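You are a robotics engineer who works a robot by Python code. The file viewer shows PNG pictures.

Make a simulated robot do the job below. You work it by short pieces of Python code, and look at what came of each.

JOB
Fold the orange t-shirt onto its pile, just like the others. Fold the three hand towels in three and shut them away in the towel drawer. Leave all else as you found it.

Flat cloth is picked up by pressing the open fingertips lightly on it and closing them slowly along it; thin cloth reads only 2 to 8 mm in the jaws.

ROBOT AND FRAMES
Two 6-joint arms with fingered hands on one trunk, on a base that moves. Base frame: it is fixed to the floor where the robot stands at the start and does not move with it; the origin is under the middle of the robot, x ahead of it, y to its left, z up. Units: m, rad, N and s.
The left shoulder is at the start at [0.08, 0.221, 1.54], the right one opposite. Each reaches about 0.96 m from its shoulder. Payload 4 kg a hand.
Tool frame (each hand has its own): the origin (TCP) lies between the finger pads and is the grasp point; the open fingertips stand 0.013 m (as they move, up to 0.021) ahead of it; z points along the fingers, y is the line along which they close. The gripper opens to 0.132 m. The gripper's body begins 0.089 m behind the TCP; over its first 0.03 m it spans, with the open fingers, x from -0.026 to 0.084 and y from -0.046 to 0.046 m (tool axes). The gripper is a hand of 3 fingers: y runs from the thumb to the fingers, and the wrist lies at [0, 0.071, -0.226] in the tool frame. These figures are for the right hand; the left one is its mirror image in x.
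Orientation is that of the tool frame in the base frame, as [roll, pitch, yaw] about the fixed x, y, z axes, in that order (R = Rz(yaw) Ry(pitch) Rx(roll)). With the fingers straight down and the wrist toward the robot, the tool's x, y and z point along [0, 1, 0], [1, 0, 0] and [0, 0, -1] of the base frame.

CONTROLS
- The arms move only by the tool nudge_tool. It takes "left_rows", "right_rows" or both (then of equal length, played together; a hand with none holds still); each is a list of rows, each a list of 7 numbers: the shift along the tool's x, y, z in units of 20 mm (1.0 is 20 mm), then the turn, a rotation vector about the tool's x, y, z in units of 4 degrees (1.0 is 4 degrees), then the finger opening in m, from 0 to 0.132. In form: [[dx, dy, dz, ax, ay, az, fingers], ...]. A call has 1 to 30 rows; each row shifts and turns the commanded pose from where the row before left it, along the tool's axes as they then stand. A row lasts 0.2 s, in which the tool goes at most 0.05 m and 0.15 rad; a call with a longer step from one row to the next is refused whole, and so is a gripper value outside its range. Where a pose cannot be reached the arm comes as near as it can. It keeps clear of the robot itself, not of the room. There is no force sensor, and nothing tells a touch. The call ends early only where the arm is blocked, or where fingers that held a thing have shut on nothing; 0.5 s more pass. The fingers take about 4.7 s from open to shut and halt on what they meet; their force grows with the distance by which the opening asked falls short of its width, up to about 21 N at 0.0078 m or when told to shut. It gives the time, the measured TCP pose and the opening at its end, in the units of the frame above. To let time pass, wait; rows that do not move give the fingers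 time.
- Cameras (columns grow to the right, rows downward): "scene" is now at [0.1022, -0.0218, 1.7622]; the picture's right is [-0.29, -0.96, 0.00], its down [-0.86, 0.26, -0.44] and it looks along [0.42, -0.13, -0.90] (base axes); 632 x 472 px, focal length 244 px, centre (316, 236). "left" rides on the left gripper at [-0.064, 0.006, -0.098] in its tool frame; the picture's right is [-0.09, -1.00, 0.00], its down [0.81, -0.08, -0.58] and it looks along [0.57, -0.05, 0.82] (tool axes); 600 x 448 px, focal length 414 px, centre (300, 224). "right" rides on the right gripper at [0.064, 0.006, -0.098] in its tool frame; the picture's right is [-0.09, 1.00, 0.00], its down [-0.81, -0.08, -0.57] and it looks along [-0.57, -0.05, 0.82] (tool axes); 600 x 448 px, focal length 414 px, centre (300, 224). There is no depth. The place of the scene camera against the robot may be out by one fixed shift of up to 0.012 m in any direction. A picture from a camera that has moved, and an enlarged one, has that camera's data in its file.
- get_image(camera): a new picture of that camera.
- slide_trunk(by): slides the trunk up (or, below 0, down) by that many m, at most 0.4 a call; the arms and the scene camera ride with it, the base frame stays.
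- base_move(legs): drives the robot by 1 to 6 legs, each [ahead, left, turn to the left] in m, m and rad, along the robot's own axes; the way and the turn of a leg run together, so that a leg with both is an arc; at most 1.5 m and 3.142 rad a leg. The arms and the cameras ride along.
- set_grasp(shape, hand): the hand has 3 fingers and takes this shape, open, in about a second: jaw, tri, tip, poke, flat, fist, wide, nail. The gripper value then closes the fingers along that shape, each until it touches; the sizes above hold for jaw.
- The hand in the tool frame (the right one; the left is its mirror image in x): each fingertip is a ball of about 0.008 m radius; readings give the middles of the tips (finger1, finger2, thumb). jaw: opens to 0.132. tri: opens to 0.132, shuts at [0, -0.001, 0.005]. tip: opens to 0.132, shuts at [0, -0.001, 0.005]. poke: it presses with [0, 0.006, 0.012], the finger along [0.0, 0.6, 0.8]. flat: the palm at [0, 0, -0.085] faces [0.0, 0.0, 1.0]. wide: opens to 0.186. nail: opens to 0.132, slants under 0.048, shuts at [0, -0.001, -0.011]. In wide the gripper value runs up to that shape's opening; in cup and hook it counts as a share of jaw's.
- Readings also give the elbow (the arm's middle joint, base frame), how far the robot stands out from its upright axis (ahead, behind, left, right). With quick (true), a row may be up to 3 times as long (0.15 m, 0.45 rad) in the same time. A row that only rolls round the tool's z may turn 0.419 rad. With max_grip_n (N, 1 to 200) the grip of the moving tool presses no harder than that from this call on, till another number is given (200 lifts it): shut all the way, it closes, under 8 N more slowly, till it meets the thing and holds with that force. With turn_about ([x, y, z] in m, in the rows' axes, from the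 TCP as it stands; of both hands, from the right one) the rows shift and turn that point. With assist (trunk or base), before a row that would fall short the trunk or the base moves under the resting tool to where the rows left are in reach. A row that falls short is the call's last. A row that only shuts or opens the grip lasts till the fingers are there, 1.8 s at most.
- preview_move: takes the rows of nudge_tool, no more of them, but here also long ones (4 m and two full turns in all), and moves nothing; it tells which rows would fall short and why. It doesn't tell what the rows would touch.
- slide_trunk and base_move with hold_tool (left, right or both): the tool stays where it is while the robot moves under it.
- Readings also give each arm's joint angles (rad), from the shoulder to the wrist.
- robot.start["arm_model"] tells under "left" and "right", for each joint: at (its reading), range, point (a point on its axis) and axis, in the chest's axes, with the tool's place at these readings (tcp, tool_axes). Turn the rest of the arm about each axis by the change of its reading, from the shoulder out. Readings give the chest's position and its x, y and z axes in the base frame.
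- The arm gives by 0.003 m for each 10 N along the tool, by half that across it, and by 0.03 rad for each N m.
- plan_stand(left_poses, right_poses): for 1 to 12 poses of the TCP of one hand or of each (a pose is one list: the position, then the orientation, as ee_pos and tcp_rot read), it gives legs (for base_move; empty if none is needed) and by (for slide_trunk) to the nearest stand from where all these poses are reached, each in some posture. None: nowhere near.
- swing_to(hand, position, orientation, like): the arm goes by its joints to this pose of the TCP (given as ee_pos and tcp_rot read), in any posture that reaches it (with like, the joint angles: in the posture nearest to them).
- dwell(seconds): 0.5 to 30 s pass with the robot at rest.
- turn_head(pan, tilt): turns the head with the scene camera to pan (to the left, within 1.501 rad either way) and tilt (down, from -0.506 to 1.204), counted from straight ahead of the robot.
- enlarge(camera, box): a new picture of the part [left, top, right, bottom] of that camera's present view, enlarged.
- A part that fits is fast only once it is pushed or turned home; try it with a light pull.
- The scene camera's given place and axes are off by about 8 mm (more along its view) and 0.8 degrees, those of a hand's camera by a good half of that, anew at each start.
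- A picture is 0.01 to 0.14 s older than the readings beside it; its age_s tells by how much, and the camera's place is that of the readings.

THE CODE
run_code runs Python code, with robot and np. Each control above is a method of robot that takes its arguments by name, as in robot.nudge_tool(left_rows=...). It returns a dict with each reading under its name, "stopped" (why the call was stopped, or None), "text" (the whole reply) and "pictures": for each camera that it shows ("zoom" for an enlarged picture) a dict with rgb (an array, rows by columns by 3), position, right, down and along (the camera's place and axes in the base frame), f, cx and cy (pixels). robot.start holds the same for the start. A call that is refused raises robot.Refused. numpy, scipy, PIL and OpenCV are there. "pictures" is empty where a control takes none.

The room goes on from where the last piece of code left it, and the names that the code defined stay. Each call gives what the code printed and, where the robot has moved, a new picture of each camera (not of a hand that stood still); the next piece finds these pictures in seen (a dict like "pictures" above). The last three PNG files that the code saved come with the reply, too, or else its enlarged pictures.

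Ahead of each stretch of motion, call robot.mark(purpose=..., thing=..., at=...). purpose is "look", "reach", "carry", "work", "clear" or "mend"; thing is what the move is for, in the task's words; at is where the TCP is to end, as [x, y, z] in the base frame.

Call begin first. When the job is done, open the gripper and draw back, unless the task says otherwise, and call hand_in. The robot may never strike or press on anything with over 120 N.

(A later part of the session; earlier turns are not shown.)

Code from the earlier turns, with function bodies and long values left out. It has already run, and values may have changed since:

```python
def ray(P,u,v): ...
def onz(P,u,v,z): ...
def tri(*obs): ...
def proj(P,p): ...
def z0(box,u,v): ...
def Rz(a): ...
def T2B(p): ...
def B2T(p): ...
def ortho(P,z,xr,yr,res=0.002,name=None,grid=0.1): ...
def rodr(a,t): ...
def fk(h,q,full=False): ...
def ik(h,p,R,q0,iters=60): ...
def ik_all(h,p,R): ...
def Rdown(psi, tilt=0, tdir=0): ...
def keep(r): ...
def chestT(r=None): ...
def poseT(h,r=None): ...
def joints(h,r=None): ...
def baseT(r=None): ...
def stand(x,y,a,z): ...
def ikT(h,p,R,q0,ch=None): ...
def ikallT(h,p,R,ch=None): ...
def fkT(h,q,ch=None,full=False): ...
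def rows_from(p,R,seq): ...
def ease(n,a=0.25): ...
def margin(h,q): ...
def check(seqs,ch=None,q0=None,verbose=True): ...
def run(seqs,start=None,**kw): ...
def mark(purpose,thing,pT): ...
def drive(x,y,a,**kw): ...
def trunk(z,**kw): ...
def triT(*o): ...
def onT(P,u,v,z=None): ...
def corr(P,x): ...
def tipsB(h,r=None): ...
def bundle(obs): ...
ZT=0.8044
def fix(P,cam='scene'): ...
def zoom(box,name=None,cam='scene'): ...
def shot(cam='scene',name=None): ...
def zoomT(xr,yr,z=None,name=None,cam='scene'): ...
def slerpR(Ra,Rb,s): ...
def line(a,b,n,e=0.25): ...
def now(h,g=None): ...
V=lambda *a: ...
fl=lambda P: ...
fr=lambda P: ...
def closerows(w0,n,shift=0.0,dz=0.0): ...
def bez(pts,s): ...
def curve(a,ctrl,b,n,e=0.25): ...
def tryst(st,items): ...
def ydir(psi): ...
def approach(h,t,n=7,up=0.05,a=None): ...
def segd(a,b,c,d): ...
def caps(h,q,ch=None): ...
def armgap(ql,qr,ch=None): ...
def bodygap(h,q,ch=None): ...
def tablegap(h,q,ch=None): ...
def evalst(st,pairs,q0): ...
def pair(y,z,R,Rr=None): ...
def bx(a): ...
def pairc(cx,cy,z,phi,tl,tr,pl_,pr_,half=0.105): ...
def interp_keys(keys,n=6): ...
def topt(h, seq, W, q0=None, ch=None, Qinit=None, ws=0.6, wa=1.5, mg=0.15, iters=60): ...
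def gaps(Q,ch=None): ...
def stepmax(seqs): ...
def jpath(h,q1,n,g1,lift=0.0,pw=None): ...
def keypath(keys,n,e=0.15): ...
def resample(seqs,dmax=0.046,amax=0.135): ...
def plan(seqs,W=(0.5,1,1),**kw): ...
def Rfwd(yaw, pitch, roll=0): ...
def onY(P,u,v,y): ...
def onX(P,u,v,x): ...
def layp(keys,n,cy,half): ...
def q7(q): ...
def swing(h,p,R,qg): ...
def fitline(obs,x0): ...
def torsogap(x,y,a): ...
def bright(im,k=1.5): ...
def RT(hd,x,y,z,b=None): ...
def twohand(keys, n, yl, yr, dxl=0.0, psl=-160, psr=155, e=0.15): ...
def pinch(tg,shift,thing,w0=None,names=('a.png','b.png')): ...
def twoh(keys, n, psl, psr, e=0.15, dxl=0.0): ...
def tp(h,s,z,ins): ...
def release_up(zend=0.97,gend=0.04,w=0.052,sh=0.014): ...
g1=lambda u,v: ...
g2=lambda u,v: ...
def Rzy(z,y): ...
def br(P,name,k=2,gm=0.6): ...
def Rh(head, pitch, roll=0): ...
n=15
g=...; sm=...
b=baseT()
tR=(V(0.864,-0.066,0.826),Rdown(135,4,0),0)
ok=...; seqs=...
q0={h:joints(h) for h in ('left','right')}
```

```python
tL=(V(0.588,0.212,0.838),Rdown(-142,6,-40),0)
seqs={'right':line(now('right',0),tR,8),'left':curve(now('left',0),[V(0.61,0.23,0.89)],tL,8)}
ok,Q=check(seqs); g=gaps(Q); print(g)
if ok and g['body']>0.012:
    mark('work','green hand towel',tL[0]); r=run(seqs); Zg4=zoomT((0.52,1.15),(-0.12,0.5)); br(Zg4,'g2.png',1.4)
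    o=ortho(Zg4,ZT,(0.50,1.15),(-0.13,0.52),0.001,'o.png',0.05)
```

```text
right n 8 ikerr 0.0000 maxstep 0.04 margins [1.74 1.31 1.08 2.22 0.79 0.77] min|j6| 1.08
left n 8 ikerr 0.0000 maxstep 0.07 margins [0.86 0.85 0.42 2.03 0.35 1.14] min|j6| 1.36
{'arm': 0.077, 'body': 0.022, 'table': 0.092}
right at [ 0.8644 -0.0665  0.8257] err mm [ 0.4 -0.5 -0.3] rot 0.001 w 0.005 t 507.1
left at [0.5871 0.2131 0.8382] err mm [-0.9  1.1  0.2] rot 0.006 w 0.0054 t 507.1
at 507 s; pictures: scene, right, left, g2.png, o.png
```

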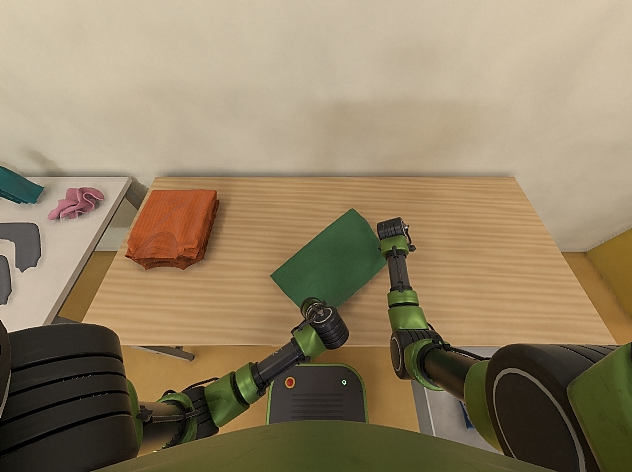

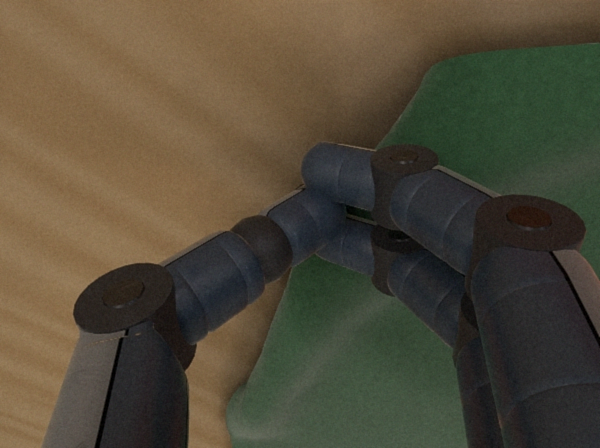

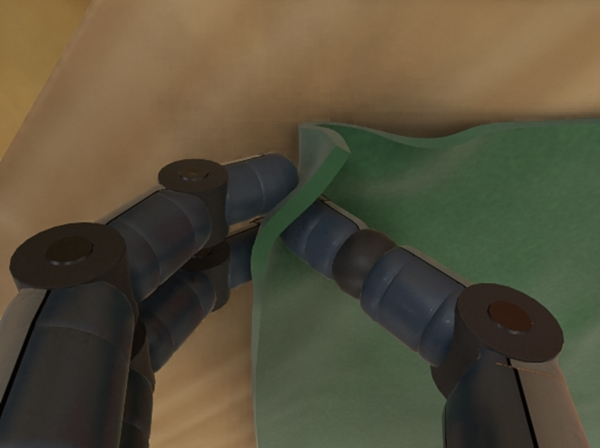

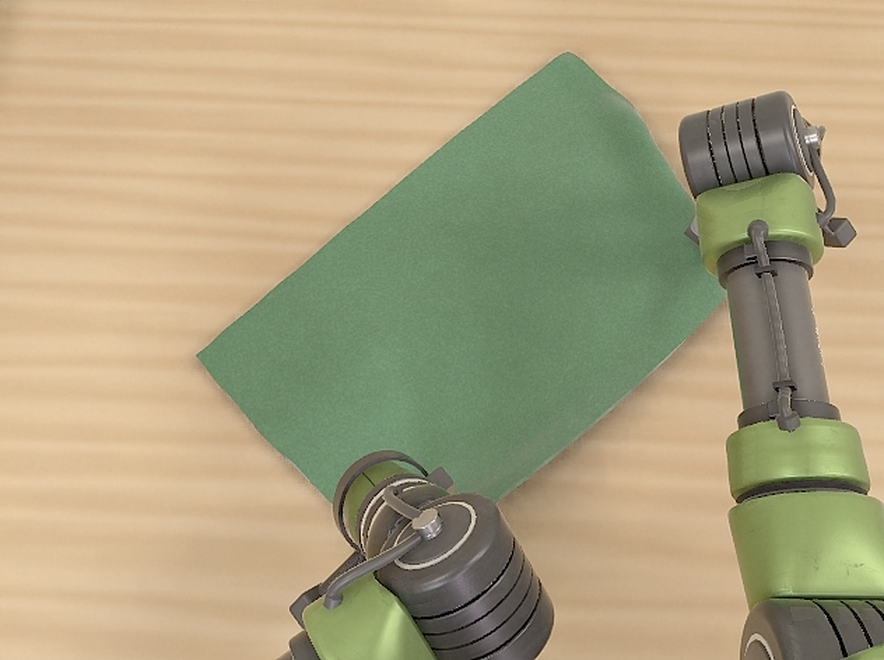

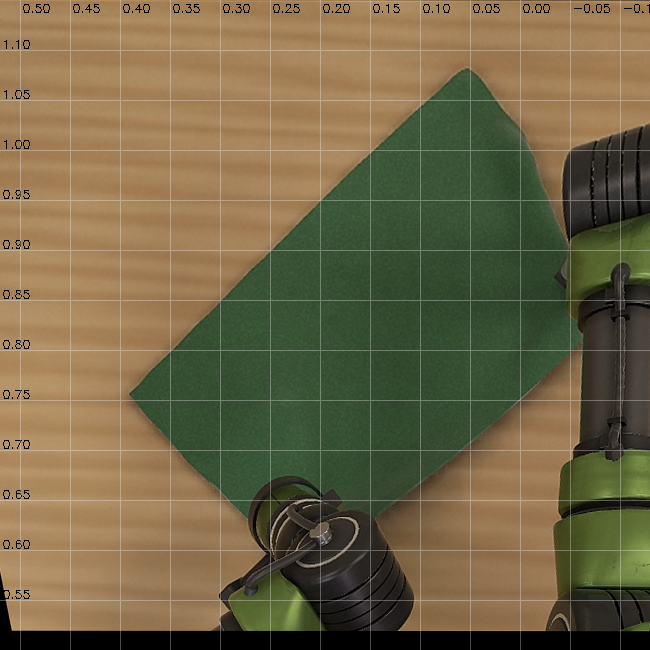

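```python
Za=zoom([200,30,600,330],None,'right'); br(Za,'r2.png',1.5,0.5)
Zb=zoomT((0.88,1.12),(-0.06,0.16)); br(Zb,'g2.png',1.4)
Rp=fr(seen['right']); print(onT(Rp,435,62,0.808),onT(Rp,228,410,0.808))
Zc=zoom([200,300,400,448],None,'right'); br(Zc,'r3.png',1.3,0.5)
```

```text
[ 0.8169 -0.0662  0.808 ] [ 1.011  -0.0059  0.808 ]
at 510 s; pictures: r2.png, g2.png, r3.png
```

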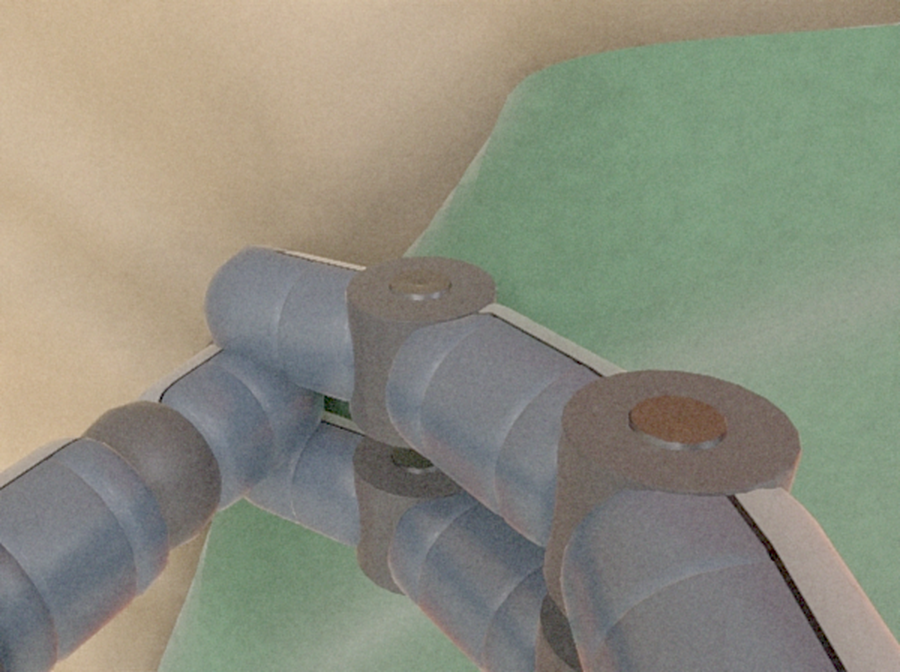

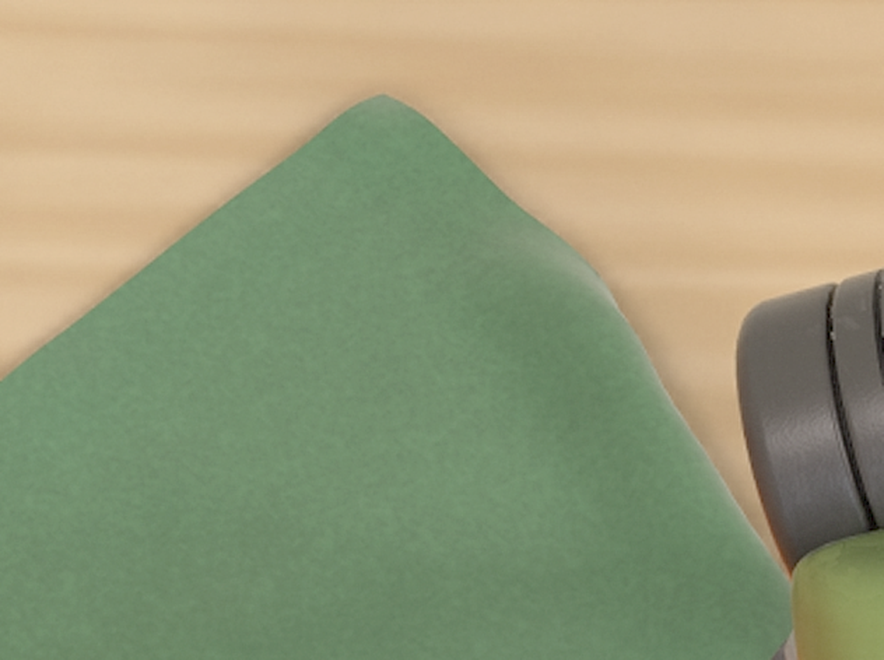

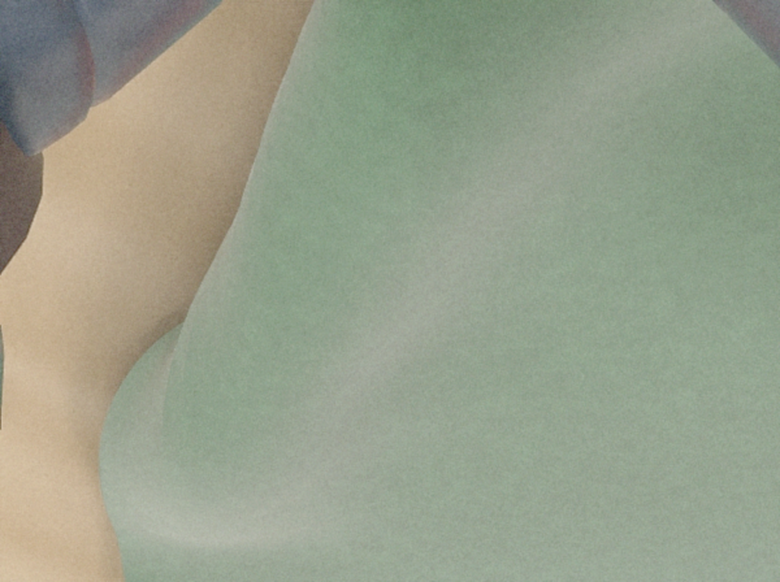

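```python
a=now('left'); y=a[1][:,1].copy(); y[2]=0; y/=np.linalg.norm(y)
b_=(a[0]+y*0.018+V(0,0,0.004),a[1],0.036)
sl=[(a[0]+(b_[0]-a[0])*k/6,a[1],a[2]+(0.036-a[2])*min(1,k/5)) for k in range(1,7)]+line(b_,(b_[0]+V(0.0,0.0,0.04),a[1],0.036),2)
a=now('right'); sr=line(a,(a[0]+V(-0.03,0.0,0.05),a[1],0.036),8)
seqs={'left':sl,'right':sr}
ok,Q=check(seqs); g=gaps(Q); print(g)
if ok:
    mark('clear','green hand towel',sl[-1][0]); r=run(seqs)
    mark('reach','green hand towel',V(0.745,0.37,0.813))
    r=trunk(1.55); r=drive(0.265,0.47,0); print(r['stopped'],poseT('left')[0],poseT('right')[0])
    Zg4=zoomT((0.50,1.1),(-0.05,0.5)); br(Zg4,'g2.png',1.4)
    o=ortho(Zg4,ZT,(0.48,1.12),(-0.1,0.52),0.001,'o.png',0.05)
```

```text
left n 8 ikerr 0.0000 maxstep 0.06 margins [0.8  0.93 0.53 2.11 0.21 1.44] min|j6| 1.67
right n 8 ikerr 0.0000 maxstep 0.04 margins [1.85 1.24 0.87 2.34 0.79 0.68] min|j6| 1.08
{'arm': 0.069, 'body': 0.017, 'table': 0.095}
left at [0.5733 0.2018 0.8821] err mm [ 0.4 -0.2 -0.1] rot 0.002 w 0.0356 t 512.1
right at [ 0.8346 -0.0669  0.8752] err mm [ 0.2 -0.4 -0.5] rot 0.004 w 0.0358 t 512.1
chest [0.2206, 0.272, 1.5502]
base [0.2598 0.4728 0.7812] [0.61, 0.29, 0.34, 0.34]
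None [0.5603 0.4627 1.0019] [0.8249 0.1977 0.9954]
at 517 s; pictures: scene, right, left, g2.png, o.png
```

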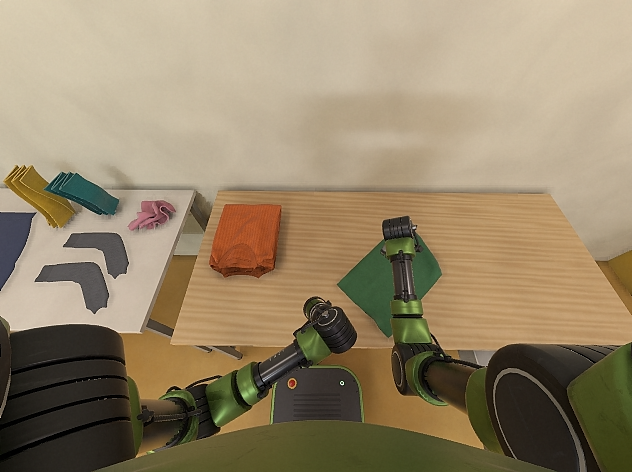

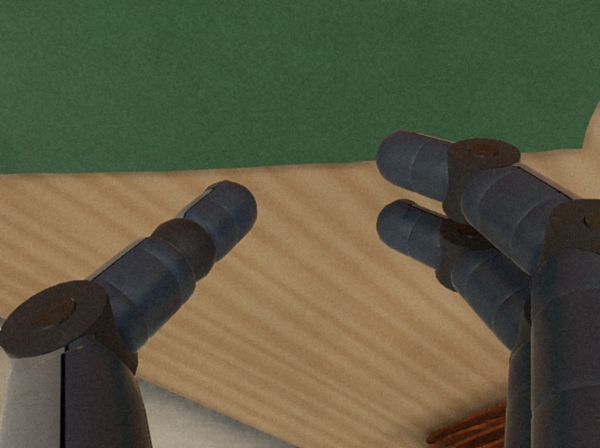

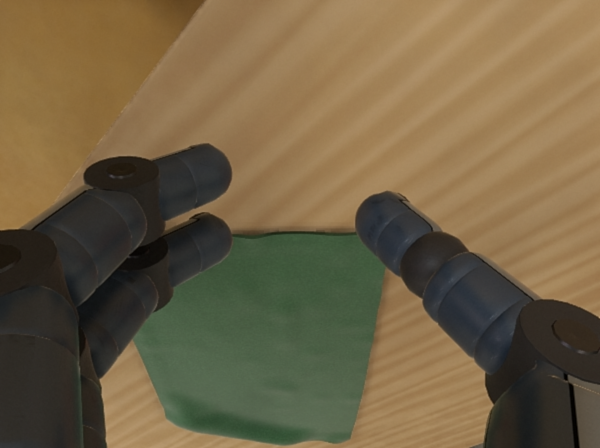

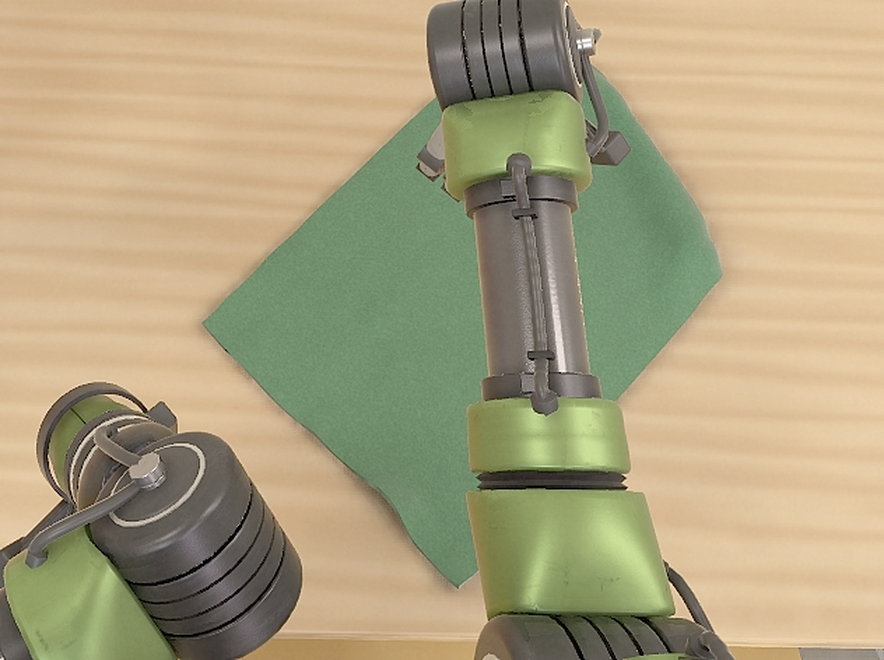

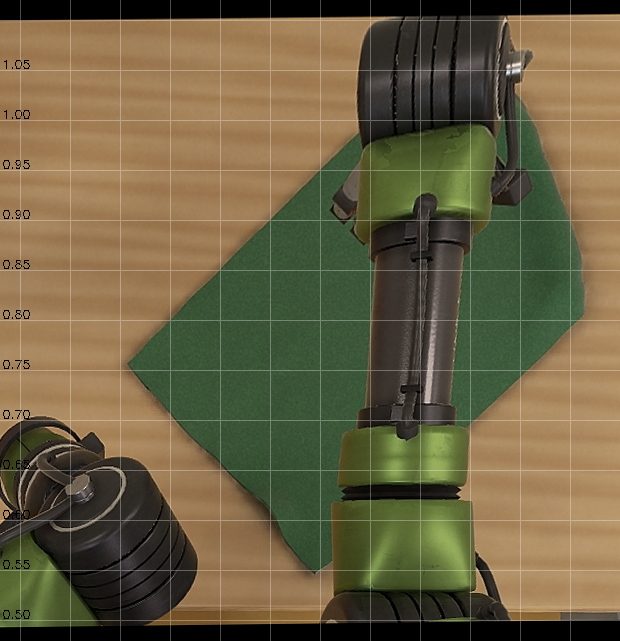

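```python
hov={'left':(V(0.749,0.365,0.862),Rdown(-204),0.036),'right':(V(0.575,0.209,0.862),Rdown(136),0.036)}
seqs={'left':curve(now('left',0.036),[V(0.70,0.41,0.98)],hov['left'],12),'right':curve(now('right',0.036),[V(0.62,0.19,0.95)],hov['right'],12)}
ok,Q=check(seqs); g=gaps(Q); sm=stepmax(seqs); print(g,sm,[round(bodygap(h,Q[h][-1]),3) for h in Q])
if ok and g['body']>0.01 and g['arm']>0.015 and sm[1]<0.15:
    mark('reach','green hand towel',hov['left'][0]); r=run(seqs)
```

```text
left n 12 ikerr 0.0000 maxstep 0.13 margins [0.82 0.95 0.54 2.12 0.25 0.31] min|j6| 0.70
right n 12 ikerr 0.0000 maxstep 0.07 margins [1.84 0.65 0.61 2.23 0.79 0.68] min|j6| 0.92
{'arm': 0.045, 'body': -0.0, 'table': 0.132} [0.0295 0.111 ] [np.float64(0.064), np.float64(0.005)]
at 517 s; pictures: none, as the robot has not moved
```

```python
full={h:seqs[h]+line(hov[h],(V(hov[h][0][0],hov[h][0][1],0.813),hov[h][1],0.036),3) for h in seqs}
rows={h+'_rows':rows_from(*poseT(h),full[h]) for h in full}
pv=robot.preview_move(**rows); print(pv['text'][:900])
ok,Q=check(full); print(np.round([bodygap('right',q) for q in Q['right']],3))
print([np.round(x-chestT()[0],3) for x in fkT('right',Q['right'][-1],full=True)[2]])
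```

```text
every row is in reach
left fingertips at the last pose, as now bent (base frame): [[0.619, 0.548, 0.808], [0.614, 0.525, 0.808], [0.668, 0.527, 0.809]]
right fingertips at the last pose, as now bent (base frame): [[0.481, 0.341, 0.808], [0.494, 0.362, 0.808], [0.533, 0.325, 0.809]]
left n 15 ikerr 0.0000 maxstep 0.13 margins [0.82 0.95 0.54 2.12 0.25 0.31] min|j6| 0.52
right n 15 ikerr 0.0000 maxstep 0.07 margins [1.84 0.65 0.61 2.17 0.79 0.68] min|j6| 0.82
[ 0.078  0.065  0.046  0.03   0.016  0.006  0.001 -0.     0.001  0.003  0.004  0.005  0.005  0.005  0.005]
[array([ 0.08 , -0.219,  0.104]), array([ 0.08 , -0.219,  0.   ]), array([-0.047, -0.225, -0.355]), array([ 0.041, -0.22 , -0.429]), array([ 0.259, -0.211, -0.512]), array([ 0.291, -0.242, -0.565])]
at 517 s; pictures: scene
```

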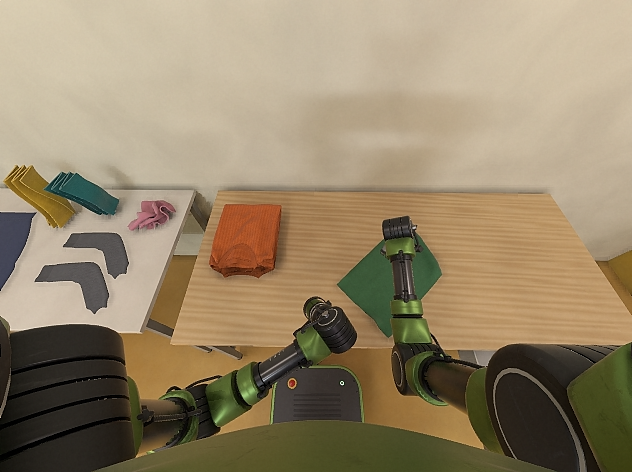

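```python
mark('reach','green hand towel',hov['left'][0]); r=run(seqs)
```

```text
left at [0.7489 0.3657 0.8622] err mm [-0.1  0.7  0.2] rot 0.003 w 0.0358 t 519.9
right at [0.5752 0.2087 0.8626] err mm [ 0.2 -0.3  0.6] rot 0.001 w 0.0358 t 519.9
at 520 s; pictures: scene, right, left
```

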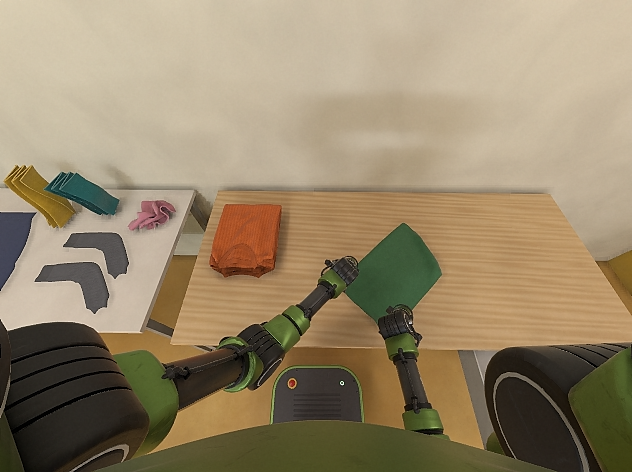

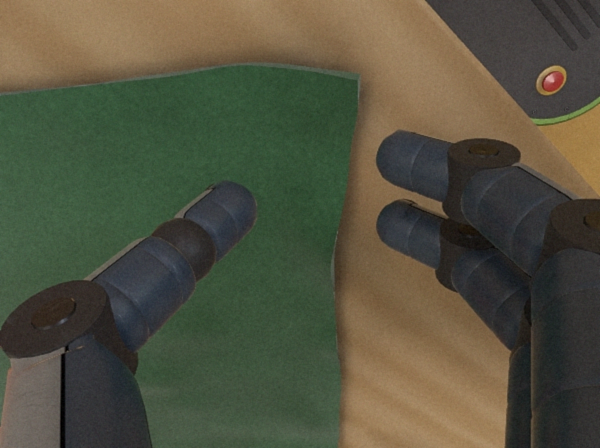

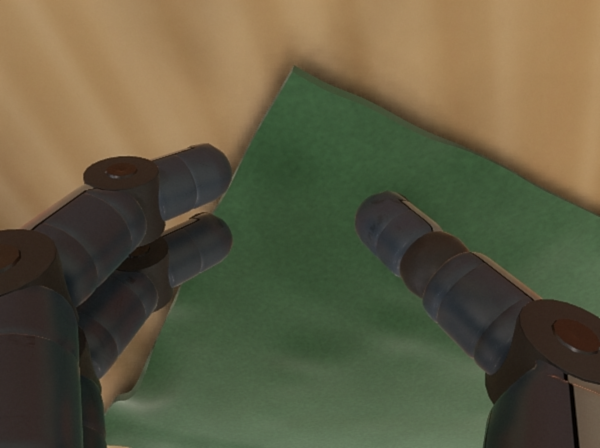

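```python
Lp=fl(seen['left']); Rp=fr(seen['right'])
tg={}
for h,P,c,e,sg,ps in (('left',Lp,(293,66),(243,165),1,-205),('right',Rp,(359,77),(347,170),-1,134)):
    c=onT(P,*c,0.806); e=onT(P,*e,0.806); u=e-c; u[2]=0; u/=np.linalg.norm(u); nin=V(-u[1],u[0],0)*sg
    p=c+u*0.025+nin*0.017; p[2]=0.8128
    print(h,c,e,np.degrees(np.arctan2(-nin[1],-nin[0])),p); tg[h]=(p,Rdown(ps),0.039)
seqs={h:approach(h,tg[h],4,0.03) for h in tg}
ok,Q=check(seqs); print(gaps(Q))
```

```text
left [0.7591 0.3931 0.806 ] [0.7265 0.3625 0.806 ] 133.12899756731514 [0.7525 0.3636 0.8128]
right [0.5474 0.2074 0.806 ] [0.5781 0.2309 0.806 ] 127.51658555003873 [0.5776 0.2092 0.8128]
left n 6 ikerr 0.0000 maxstep 0.07 margins [1.14 1.41 0.79 2.5  1.33 0.32] min|j6| 0.51
right n 6 ikerr 0.0000 maxstep 0.05 margins [1.83 0.67 0.76 2.16 1.1  0.97] min|j6| 0.84
{'arm': 0.088, 'body': 0.005, 'table': 0.083}
at 520 s; pictures: none, as the robot has not moved
```

```python
tg['left']=(tg['left'][0],Rdown(-215),0.039); tg['right']=(tg['right'][0],Rdown(130),0.039)
r=pinch(tg,{'left':0.0,'right':0.0},'green hand towel')
```

```text
left n 6 ikerr 0.0011 maxstep 0.10 margins [1.15 1.41 0.8  2.6  1.34 0.  ] min|j6| 0.47
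right n 6 ikerr 0.0000 maxstep 0.06 margins [1.81 0.67 0.76 2.14 1.09 0.99] min|j6| 0.90
{'arm': 0.091, 'body': 0.006, 'table': 0.083}
left at [0.7536 0.3627 0.8154] err mm [ 1.1 -0.9  2.6] rot 0.006 w 0.0388 t 521.8
right at [0.5777 0.2096 0.8154] err mm [0.1 0.5 2.6] rot 0.010 w 0.0396 t 521.8
left [0.7531 0.3632 0.8139] 0.0118 [[-0.0123, 0.0085, 0.0029], [0.0124, 0.0087, 0.0036], [0.0003, -0.0087, 0.001]]
right [0.5777 0.2096 0.8138] 0.0106 [[0.0119, 0.0084, 0.0028], [-0.0118, 0.0098, 0.0033], [0.0004, -0.0086, 0.0002]]
at 525 s; pictures: scene, right, left, a.png, b.png
```

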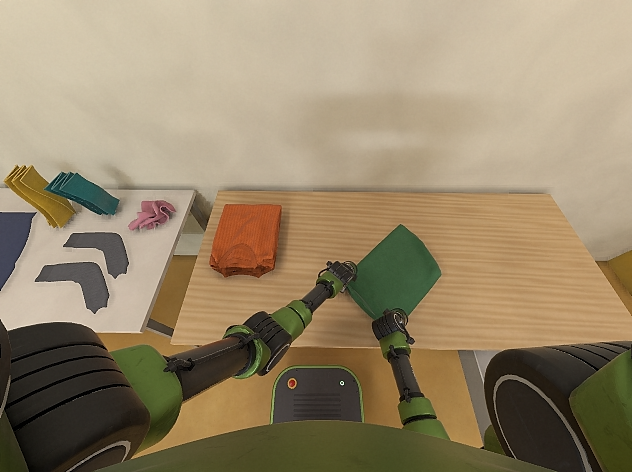

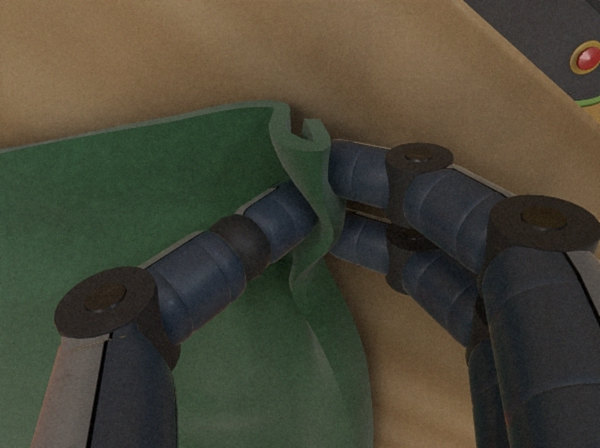

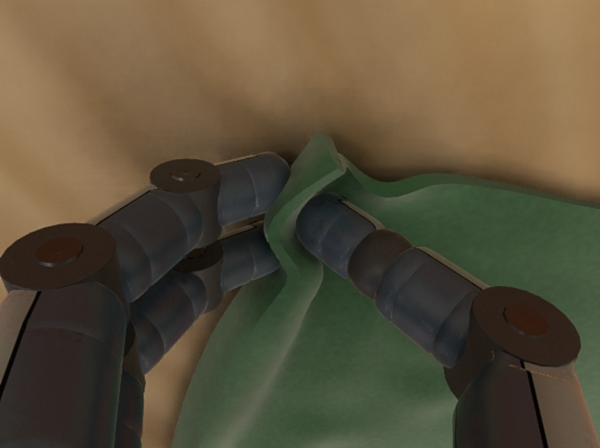

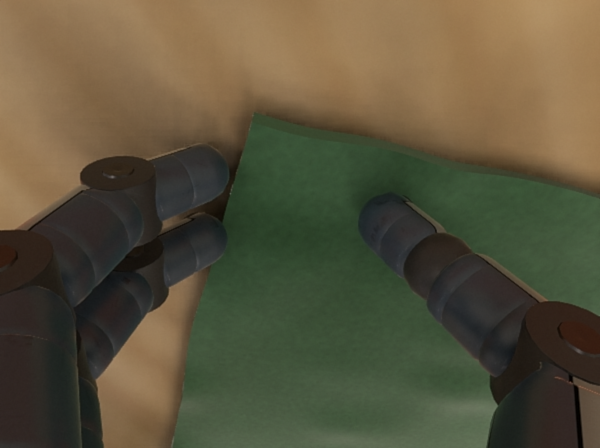

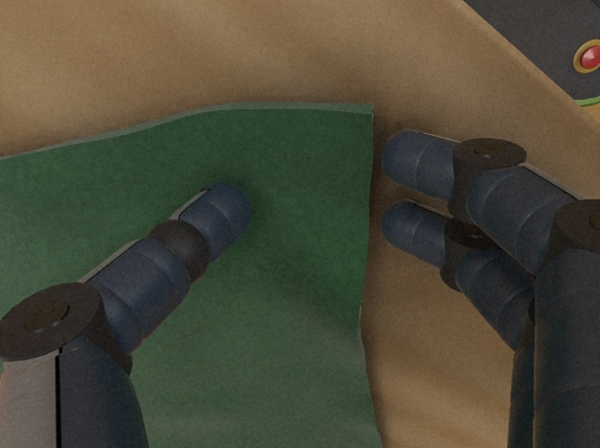

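```python
pl,pr=poseT('left')[0],poseT('right')[0]; c0=(pl+pr)/2; d=pl-pr; a0=np.degrees(np.arctan2(d[1],d[0])); sep=np.linalg.norm(d)
c1=V(1.045,0.385,1.325); n=22
C=curve((c0,np.eye(3),0),[V(0.70,0.27,1.02),V(0.88,0.33,1.30)],(c1,np.eye(3),0),n); ss=ease(n,0.25)
seqs={'left':[],'right':[]}
for (c,_,_),s in zip(C,ss):
    an=np.radians(a0+(90-a0)*s); u=V(np.cos(an),np.sin(an),0); td=np.degrees(an)-90; tl_=22*min(1,s*1.5)
    seqs['left'].append((c+u*sep/2,Rdown(-214+(42)*min(1,s*1.15),tl_,td*0.5),0)); seqs['right'].append((c-u*sep/2,Rdown(130+36*s,tl_,td*0.5),0))
ok,Q=check(seqs); g=gaps(Q); sm=stepmax(seqs); print(g,sm,sep)
if ok and g['arm']>0.015 and sm[0]<0.05:
    mark('carry','green hand towel',seqs['left'][-1][0]); r=run(seqs); Z=zoom([236,90,436,270]); br(Z,'z.png',1.4,0.7)
```

```text
left n 22 ikerr 0.0000 maxstep 0.13 margins [1.17 1.32 0.74 2.41 0.69 0.06] min|j6| 0.51
right n 22 ikerr 0.0000 maxstep 0.12 margins [1.82 0.68 0.27 2.15 0.6  0.14] min|j6| 0.91
{'arm': 0.081, 'body': 0.0, 'table': 0.092} [0.0417 0.0565] 0.23313862828797796
left at [1.0443 0.5032 1.3238] err mm [-0.7  1.6 -1.2] rot 0.006 w 0.0114 t 531.0
right at [1.0455 0.2686 1.3224] err mm [ 0.5  0.2 -2.6] rot 0.004 w 0.008 t 531.0
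at 531 s; pictures: scene, right, left, z.png
```

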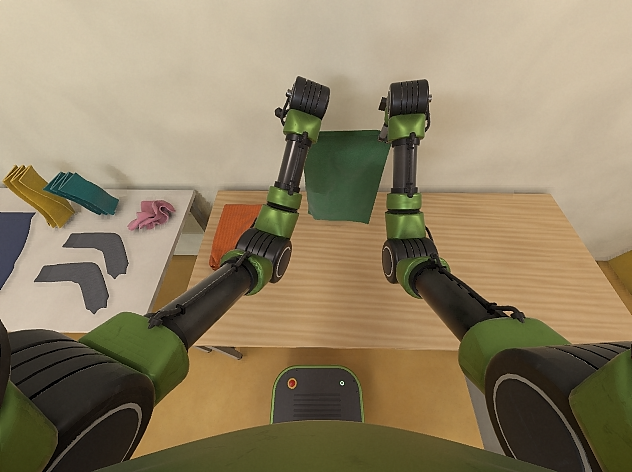

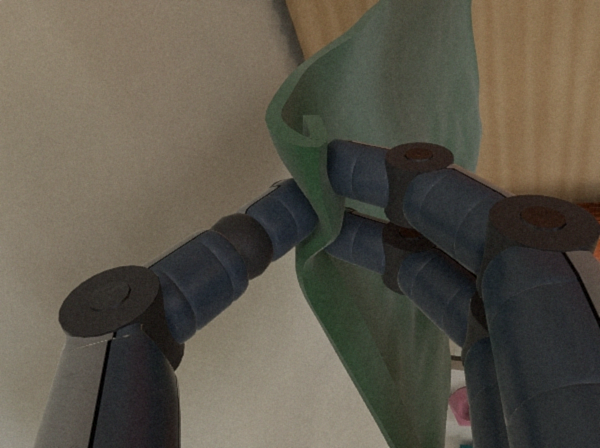

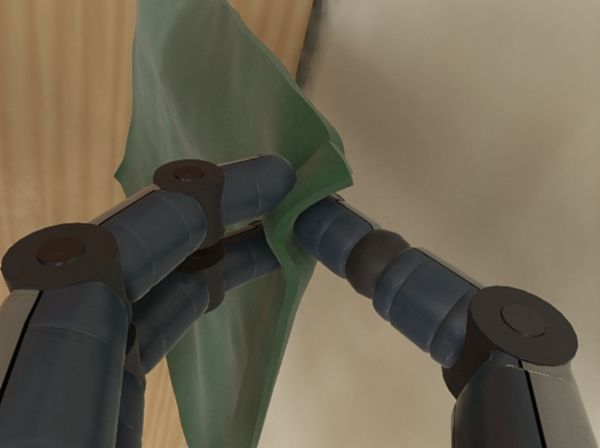

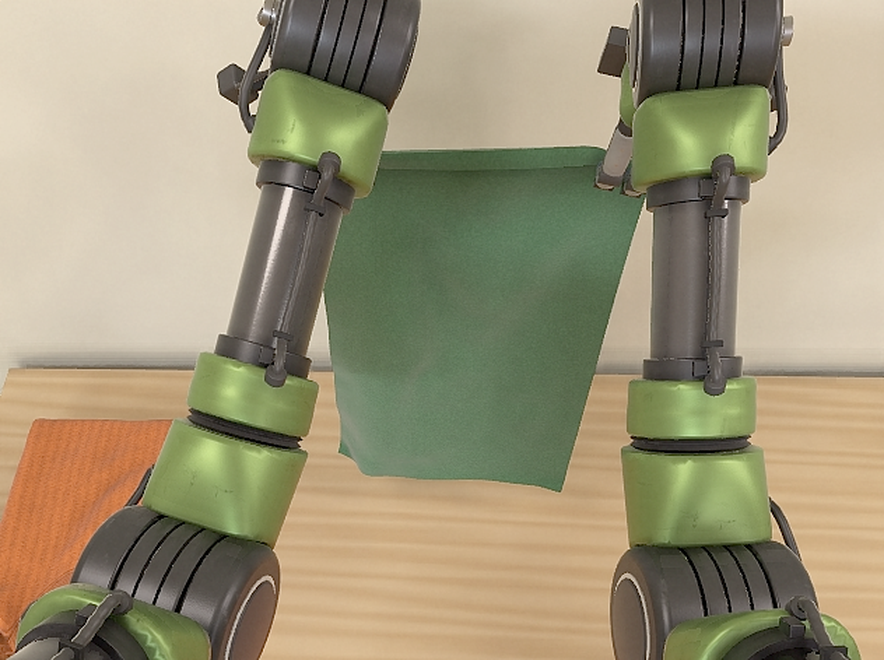

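```python
seqs=twoh([(1.045,0.386,1.324,22,0.234),(1.095,0.388,1.27,25,0.234),(1.04,0.39,1.175,25,0.234),(0.85,0.395,1.025,25,0.234),(0.70,0.397,0.915,25,0.234),(0.605,0.398,0.855,20,0.234)],26,-172,166)
ok,Q=check(seqs); g=gaps(Q); print(g,stepmax(seqs))
pv=robot.preview_move(**{h+'_rows':rows_from(*poseT(h),seqs[h]) for h in seqs}); print(pv['text'][:60])
if ok and g['arm']>0.015 and pv['text'].startswith('every row'):
    mark('work','green hand towel',seqs['left'][-1][0]); r=run(seqs); Z=zoomT((0.55,1.15),(0.14,0.66),name='z.png')
    ortho(Z,ZT,(0.55,1.15),(0.15,0.65),0.001,'o.png',0.05)
```

```text
left n 26 ikerr 0.0000 maxstep 0.10 margins [0.85 0.81 0.84 1.7  0.8  0.29] min|j6| 0.82
right n 26 ikerr 0.0000 maxstep 0.16 margins [1.49 0.57 0.7  1.64 0.76 0.15] min|j6| 0.45
{'arm': 0.087, 'body': 0.017, 'table': 0.112} [0.0343 0.0247]
every row is in reach
left fingertips at the last pose, as n
left at [0.603  0.5176 0.8559] err mm [-2.   2.6  0.9] rot 0.007 w 0.0114 t 539.0
right at [0.6025 0.2814 0.8573] err mm [-2.5  0.4  2.3] rot 0.002 w 0.008 t 539.0
at 539 s; pictures: scene, right, left, z.png, o.png
```

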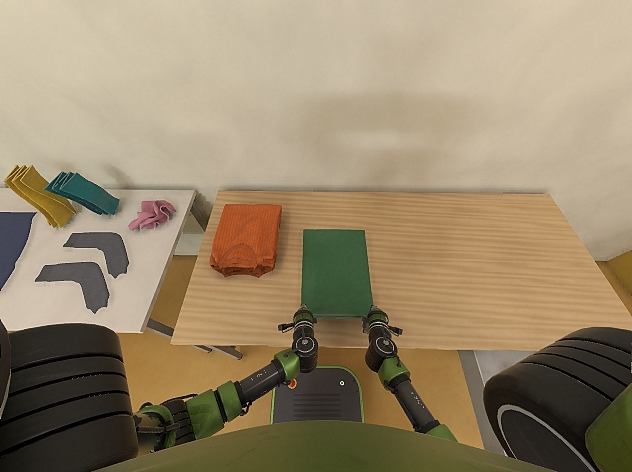

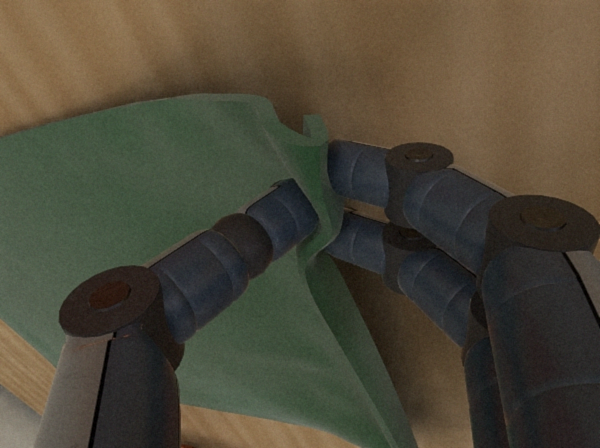

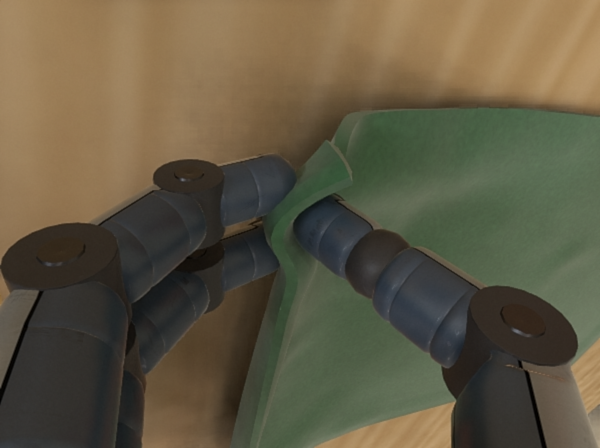

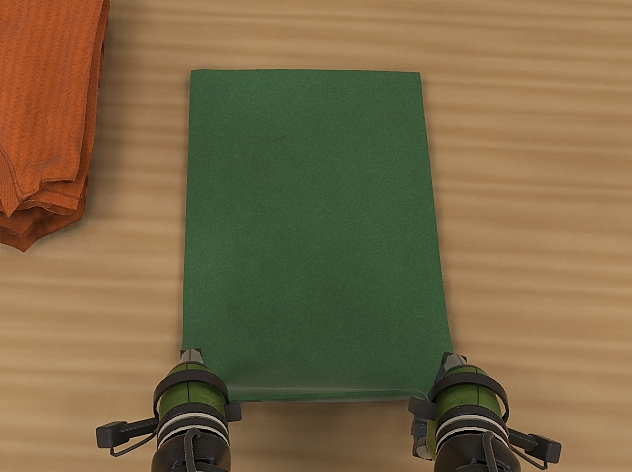

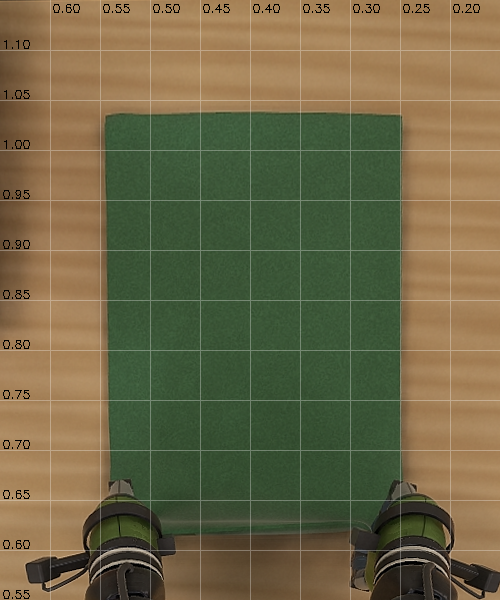

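```python
apex={'left':(V(0.712,0.516,0.914),Rdown(-174,0,0),0),'right':(V(0.712,0.281,0.914),Rdown(165,0,0),0)}
end={'left':(V(0.830,0.516,0.834),Rdown(-176,25,180),0),'right':(V(0.830,0.281,0.834),Rdown(165,25,180),0)}
s1={h:curve(now(h,0),[V(now(h)[0][0]+0.03,apex[h][0][1],0.912)],apex[h],7) for h in apex}
ok,Q=check(s1); g=gaps(Q); print(g,stepmax(s1))
b=baseT(); ch=stand(b[0],b[1],b[2],1.35)
s2={h:curve(apex[h],[end[h][0]+V(-0.035,0,0.075)],end[h],9) for h in apex}
ok2,Q2=check(s2,ch,{h:Q[h][-1] for h in Q}); print(gaps(Q2,ch))
if ok and ok2:
    mark('work','green hand towel',end['left'][0])
    r=run(s1)
    if not r['stopped']:
        r=trunk(1.35,hold_tool='both'); print(r['stopped'],poseT('left')[0],poseT('right')[0])
        s2={h:curve(now(h,0),[end[h][0]+V(-0.035,0,0.075)],end[h],9) for h in apex}
        ok,Q=check(s2); g=gaps(Q); print(g,stepmax(s2))
        if ok and not r['stopped']:
            r=run(s2); Z=zoomT((0.62,1.12),(0.17,0.63),name='z.png'); ortho(Z,ZT,(0.62,1.12),(0.15,0.65),0.001,'o.png',0.05)
```

```text
left n 7 ikerr 0.0000 maxstep 0.18 margins [0.9  0.81 0.82 1.78 0.96 0.64] min|j6| 0.97
right n 7 ikerr 0.0000 maxstep 0.30 margins [1.52 0.58 0.69 1.79 1.06 0.39] min|j6| 0.52
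{'arm': 0.088, 'body': 0.018, 'table': 0.124} [0.0221 0.0599]
left n 9 ikerr 0.0000 maxstep 0.55 margins [1.32 1.22 0.46 2.48 0.37 0.25] min|j6| 1.54
right n 9 ikerr 0.0000 maxstep 0.60 margins [1.74 1.09 0.31 2.61 0.36 0.14] min|j6| 1.55
{'arm': 0.089, 'body': 0.042, 'table': 0.099}
left at [0.7134 0.5156 0.9127] err mm [ 1.4 -0.4 -1.3] rot 0.004 w 0.0108 t 542.0
right at [0.7138 0.2809 0.913 ] err mm [ 1.8 -0.1 -1. ] rot 0.007 w 0.0076 t 542.0
chest [0.1475, 0.5192, 1.3511]
None [0.7133 0.5152 0.9136] [0.7139 0.2805 0.914 ]
left n 9 ikerr 0.0000 maxstep 0.13 margins [1.33 1.21 0.46 2.49 0.38 0.24] min|j6| 1.54
right n 9 ikerr 0.0000 maxstep 0.13 margins [1.73 1.09 0.32 2.61 0.36 0.15] min|j6| 1.55
{'arm': 0.09, 'body': 0.042, 'table': 0.099} [0.0202 0.0596]
left at [0.8293 0.5163 0.8331] err mm [-0.7  0.3 -0.9] rot 0.003 w 0.0106 t 548.0
right at [0.8288 0.2807 0.8332] err mm [-1.2 -0.3 -0.8] rot 0.009 w 0.0072 t 548.0
at 548 s; pictures: scene, right, left, z.png, o.png
```

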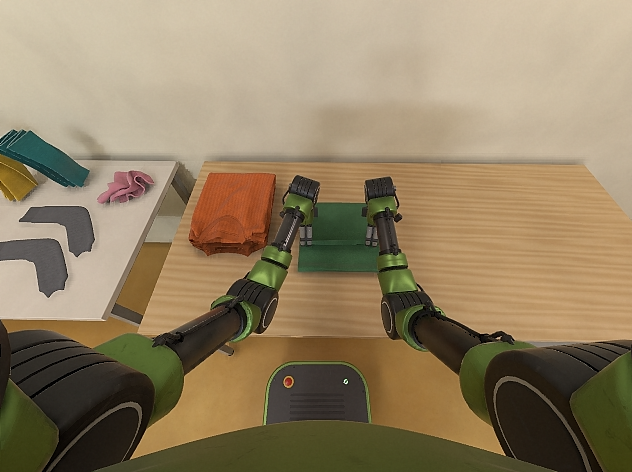

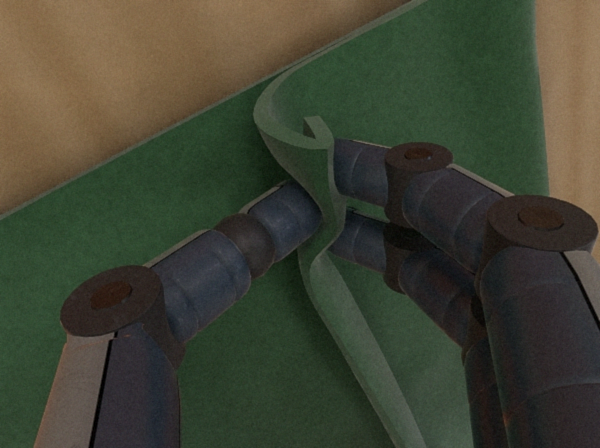

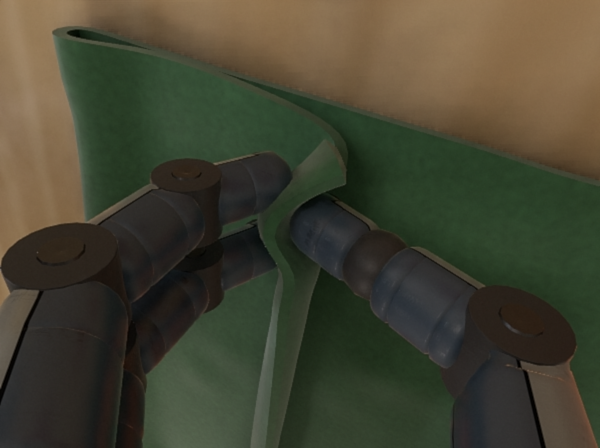

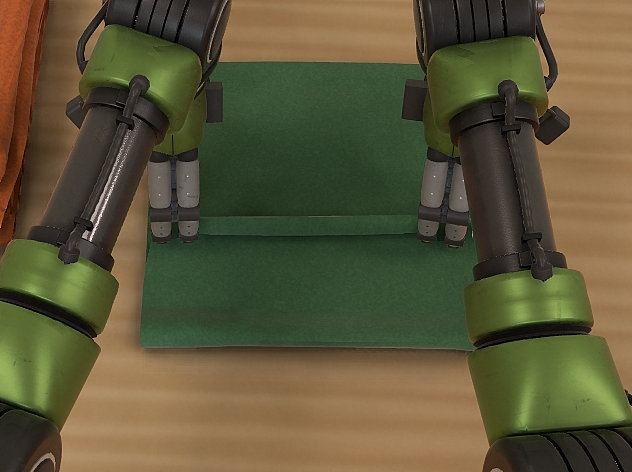

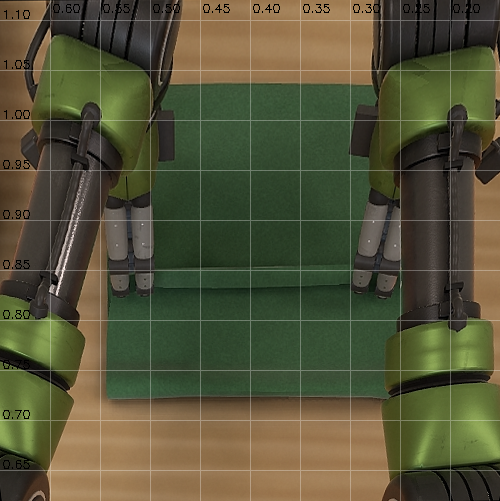

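```python
hov={'left':(V(1.010,0.521,0.865),Rdown(-167),0.036),'right':(V(1.010,0.274,0.865),Rdown(165),0.036)}
seqs={}
for h in ('left','right'):
    a=now(h); fw=0.04
    b=(a[0]+V(0.012,0,0.002),a[1],0.036)
    s=[(a[0]+(b[0]-a[0])*k/5,a[1],a[2]+(0.036-a[2])*k/5) for k in range(1,6)]
    s+=curve(b,[b[0]+V(fw,0,0.005),b[0]+V(fw+0.05,0,0.045)],hov[h],10)
    seqs[h]=s
ok,Q=check(seqs); g=gaps(Q); print(g,stepmax(seqs))
if ok and g['arm']>0.015:
    mark('reach','green hand towel',hov['left'][0]); r=run(seqs)
    Z=zoomT((0.62,1.12),(0.17,0.63),name='z.png'); ortho(Z,ZT,(0.62,1.12),(0.15,0.65),0.001,'o.png',0.05)
```

```text
left n 15 ikerr 0.0000 maxstep 0.08 margins [1.52 1.41 0.85 2.48 0.47 0.24] min|j6| 1.05
right n 15 ikerr 0.0000 maxstep 0.08 margins [1.79 1.53 1.07 2.62 0.41 0.16] min|j6| 1.08
{'arm': 0.091, 'body': 0.164, 'table': 0.099} [0.0213 0.0564]
left at [1.0099 0.521  0.8643] err mm [-0.1  0.  -0.7] rot 0.005 w 0.0344 t 552.3
right at [1.0098 0.2751 0.8645] err mm [-0.2  1.1 -0.5] rot 0.010 w 0.0342 t 552.3
at 552 s; pictures: scene, right, left, z.png, o.png
```

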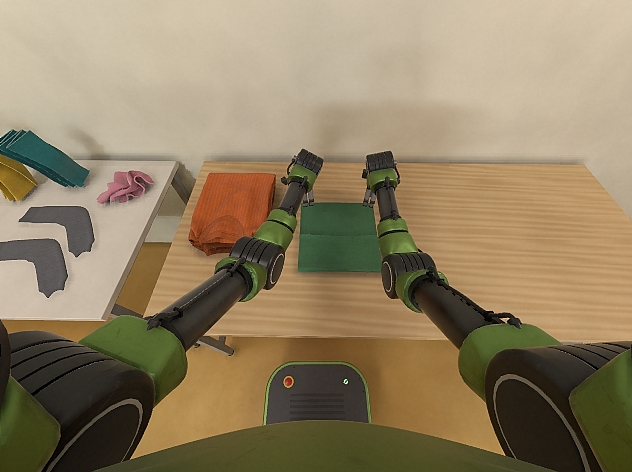

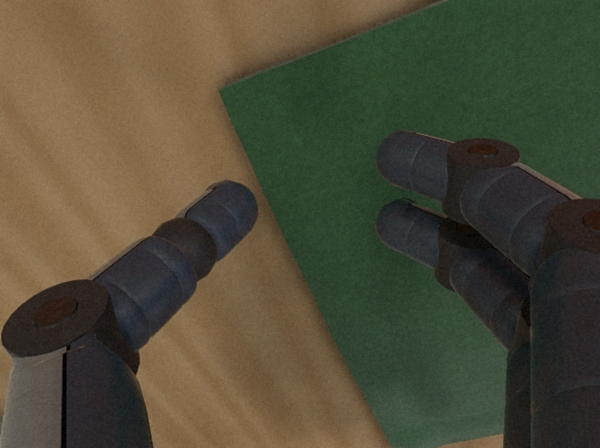

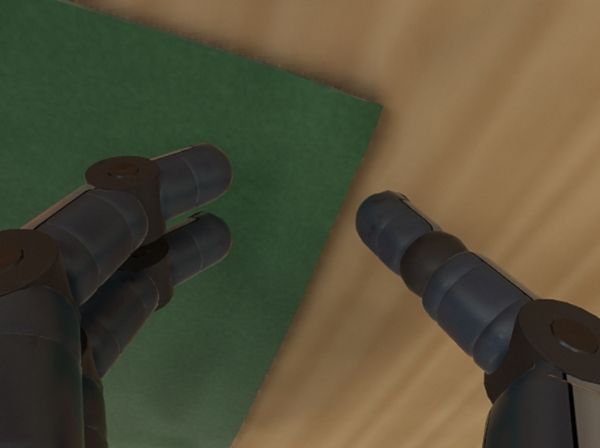

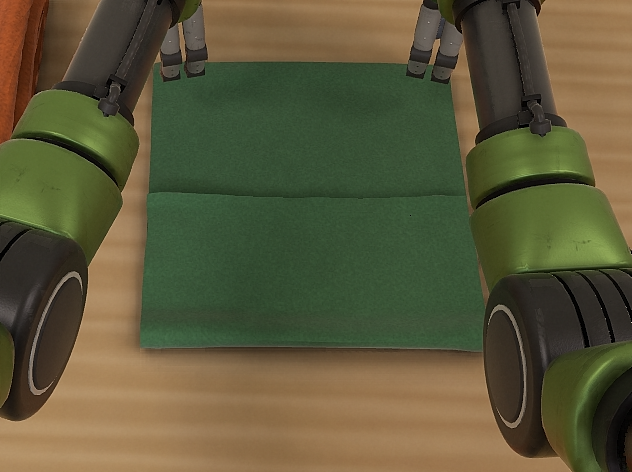

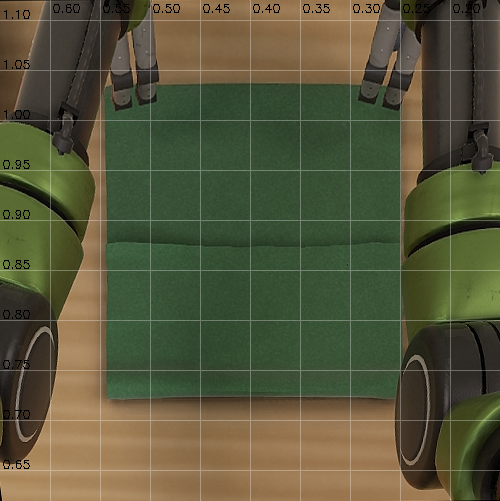

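```python
Lp=fl(seen['left']); Rp=fr(seen['right'])
cl=onT(Lp,383,106,0.805); cr=onT(Rp,219,91,0.805); print(cl,cr)
tg={}
for h,c,sg,ps in (('left',cl,-1,-168),('right',cr,1,165)):
    th=c+V(-0.002,sg*0.019,0)
    p=th+ydir(ps)*0.026; p[2]=0.8128
    tg[h]=(p,Rdown(ps),0.036); print(h,th,p)
r=pinch(tg,{'left':0.0,'right':0.0},'green hand towel')
```

```text
[1.0388 0.5443 0.805 ] [1.0377 0.2481 0.805 ]
left [1.0368 0.5253 0.805 ] [1.0114 0.5198 0.8128]
right [1.0357 0.2671 0.805 ] [1.0106 0.2739 0.8128]
left n 6 ikerr 0.0000 maxstep 0.05 margins [1.55 1.38 0.64 2.44 0.98 0.49] min|j6| 0.88
right n 6 ikerr 0.0000 maxstep 0.04 margins [1.81 1.53 0.91 2.6  0.95 0.23] min|j6| 0.93
{'arm': 0.093, 'body': 0.231, 'table': 0.083}
left at [1.0117 0.5196 0.8168] err mm [ 0.4 -0.3  4. ] rot 0.003 w 0.035 t 554.1
right at [1.0107 0.2733 0.8168] err mm [ 0.1 -0.6  4. ] rot 0.003 w 0.0354 t 554.1
left [1.0124 0.5199 0.8153] 0.012 [[-0.0119, 0.0096, 0.0026], [0.0124, 0.0086, 0.0033], [0.0008, -0.008, 0.0009]]
right [1.0109 0.2744 0.8145] 0.0114 [[0.0118, 0.0082, 0.0029], [-0.0125, 0.0091, 0.0029], [-0.0003, -0.0066, 0.0015]]
at 556 s; pictures: scene, right, left, a.png, b.png
```

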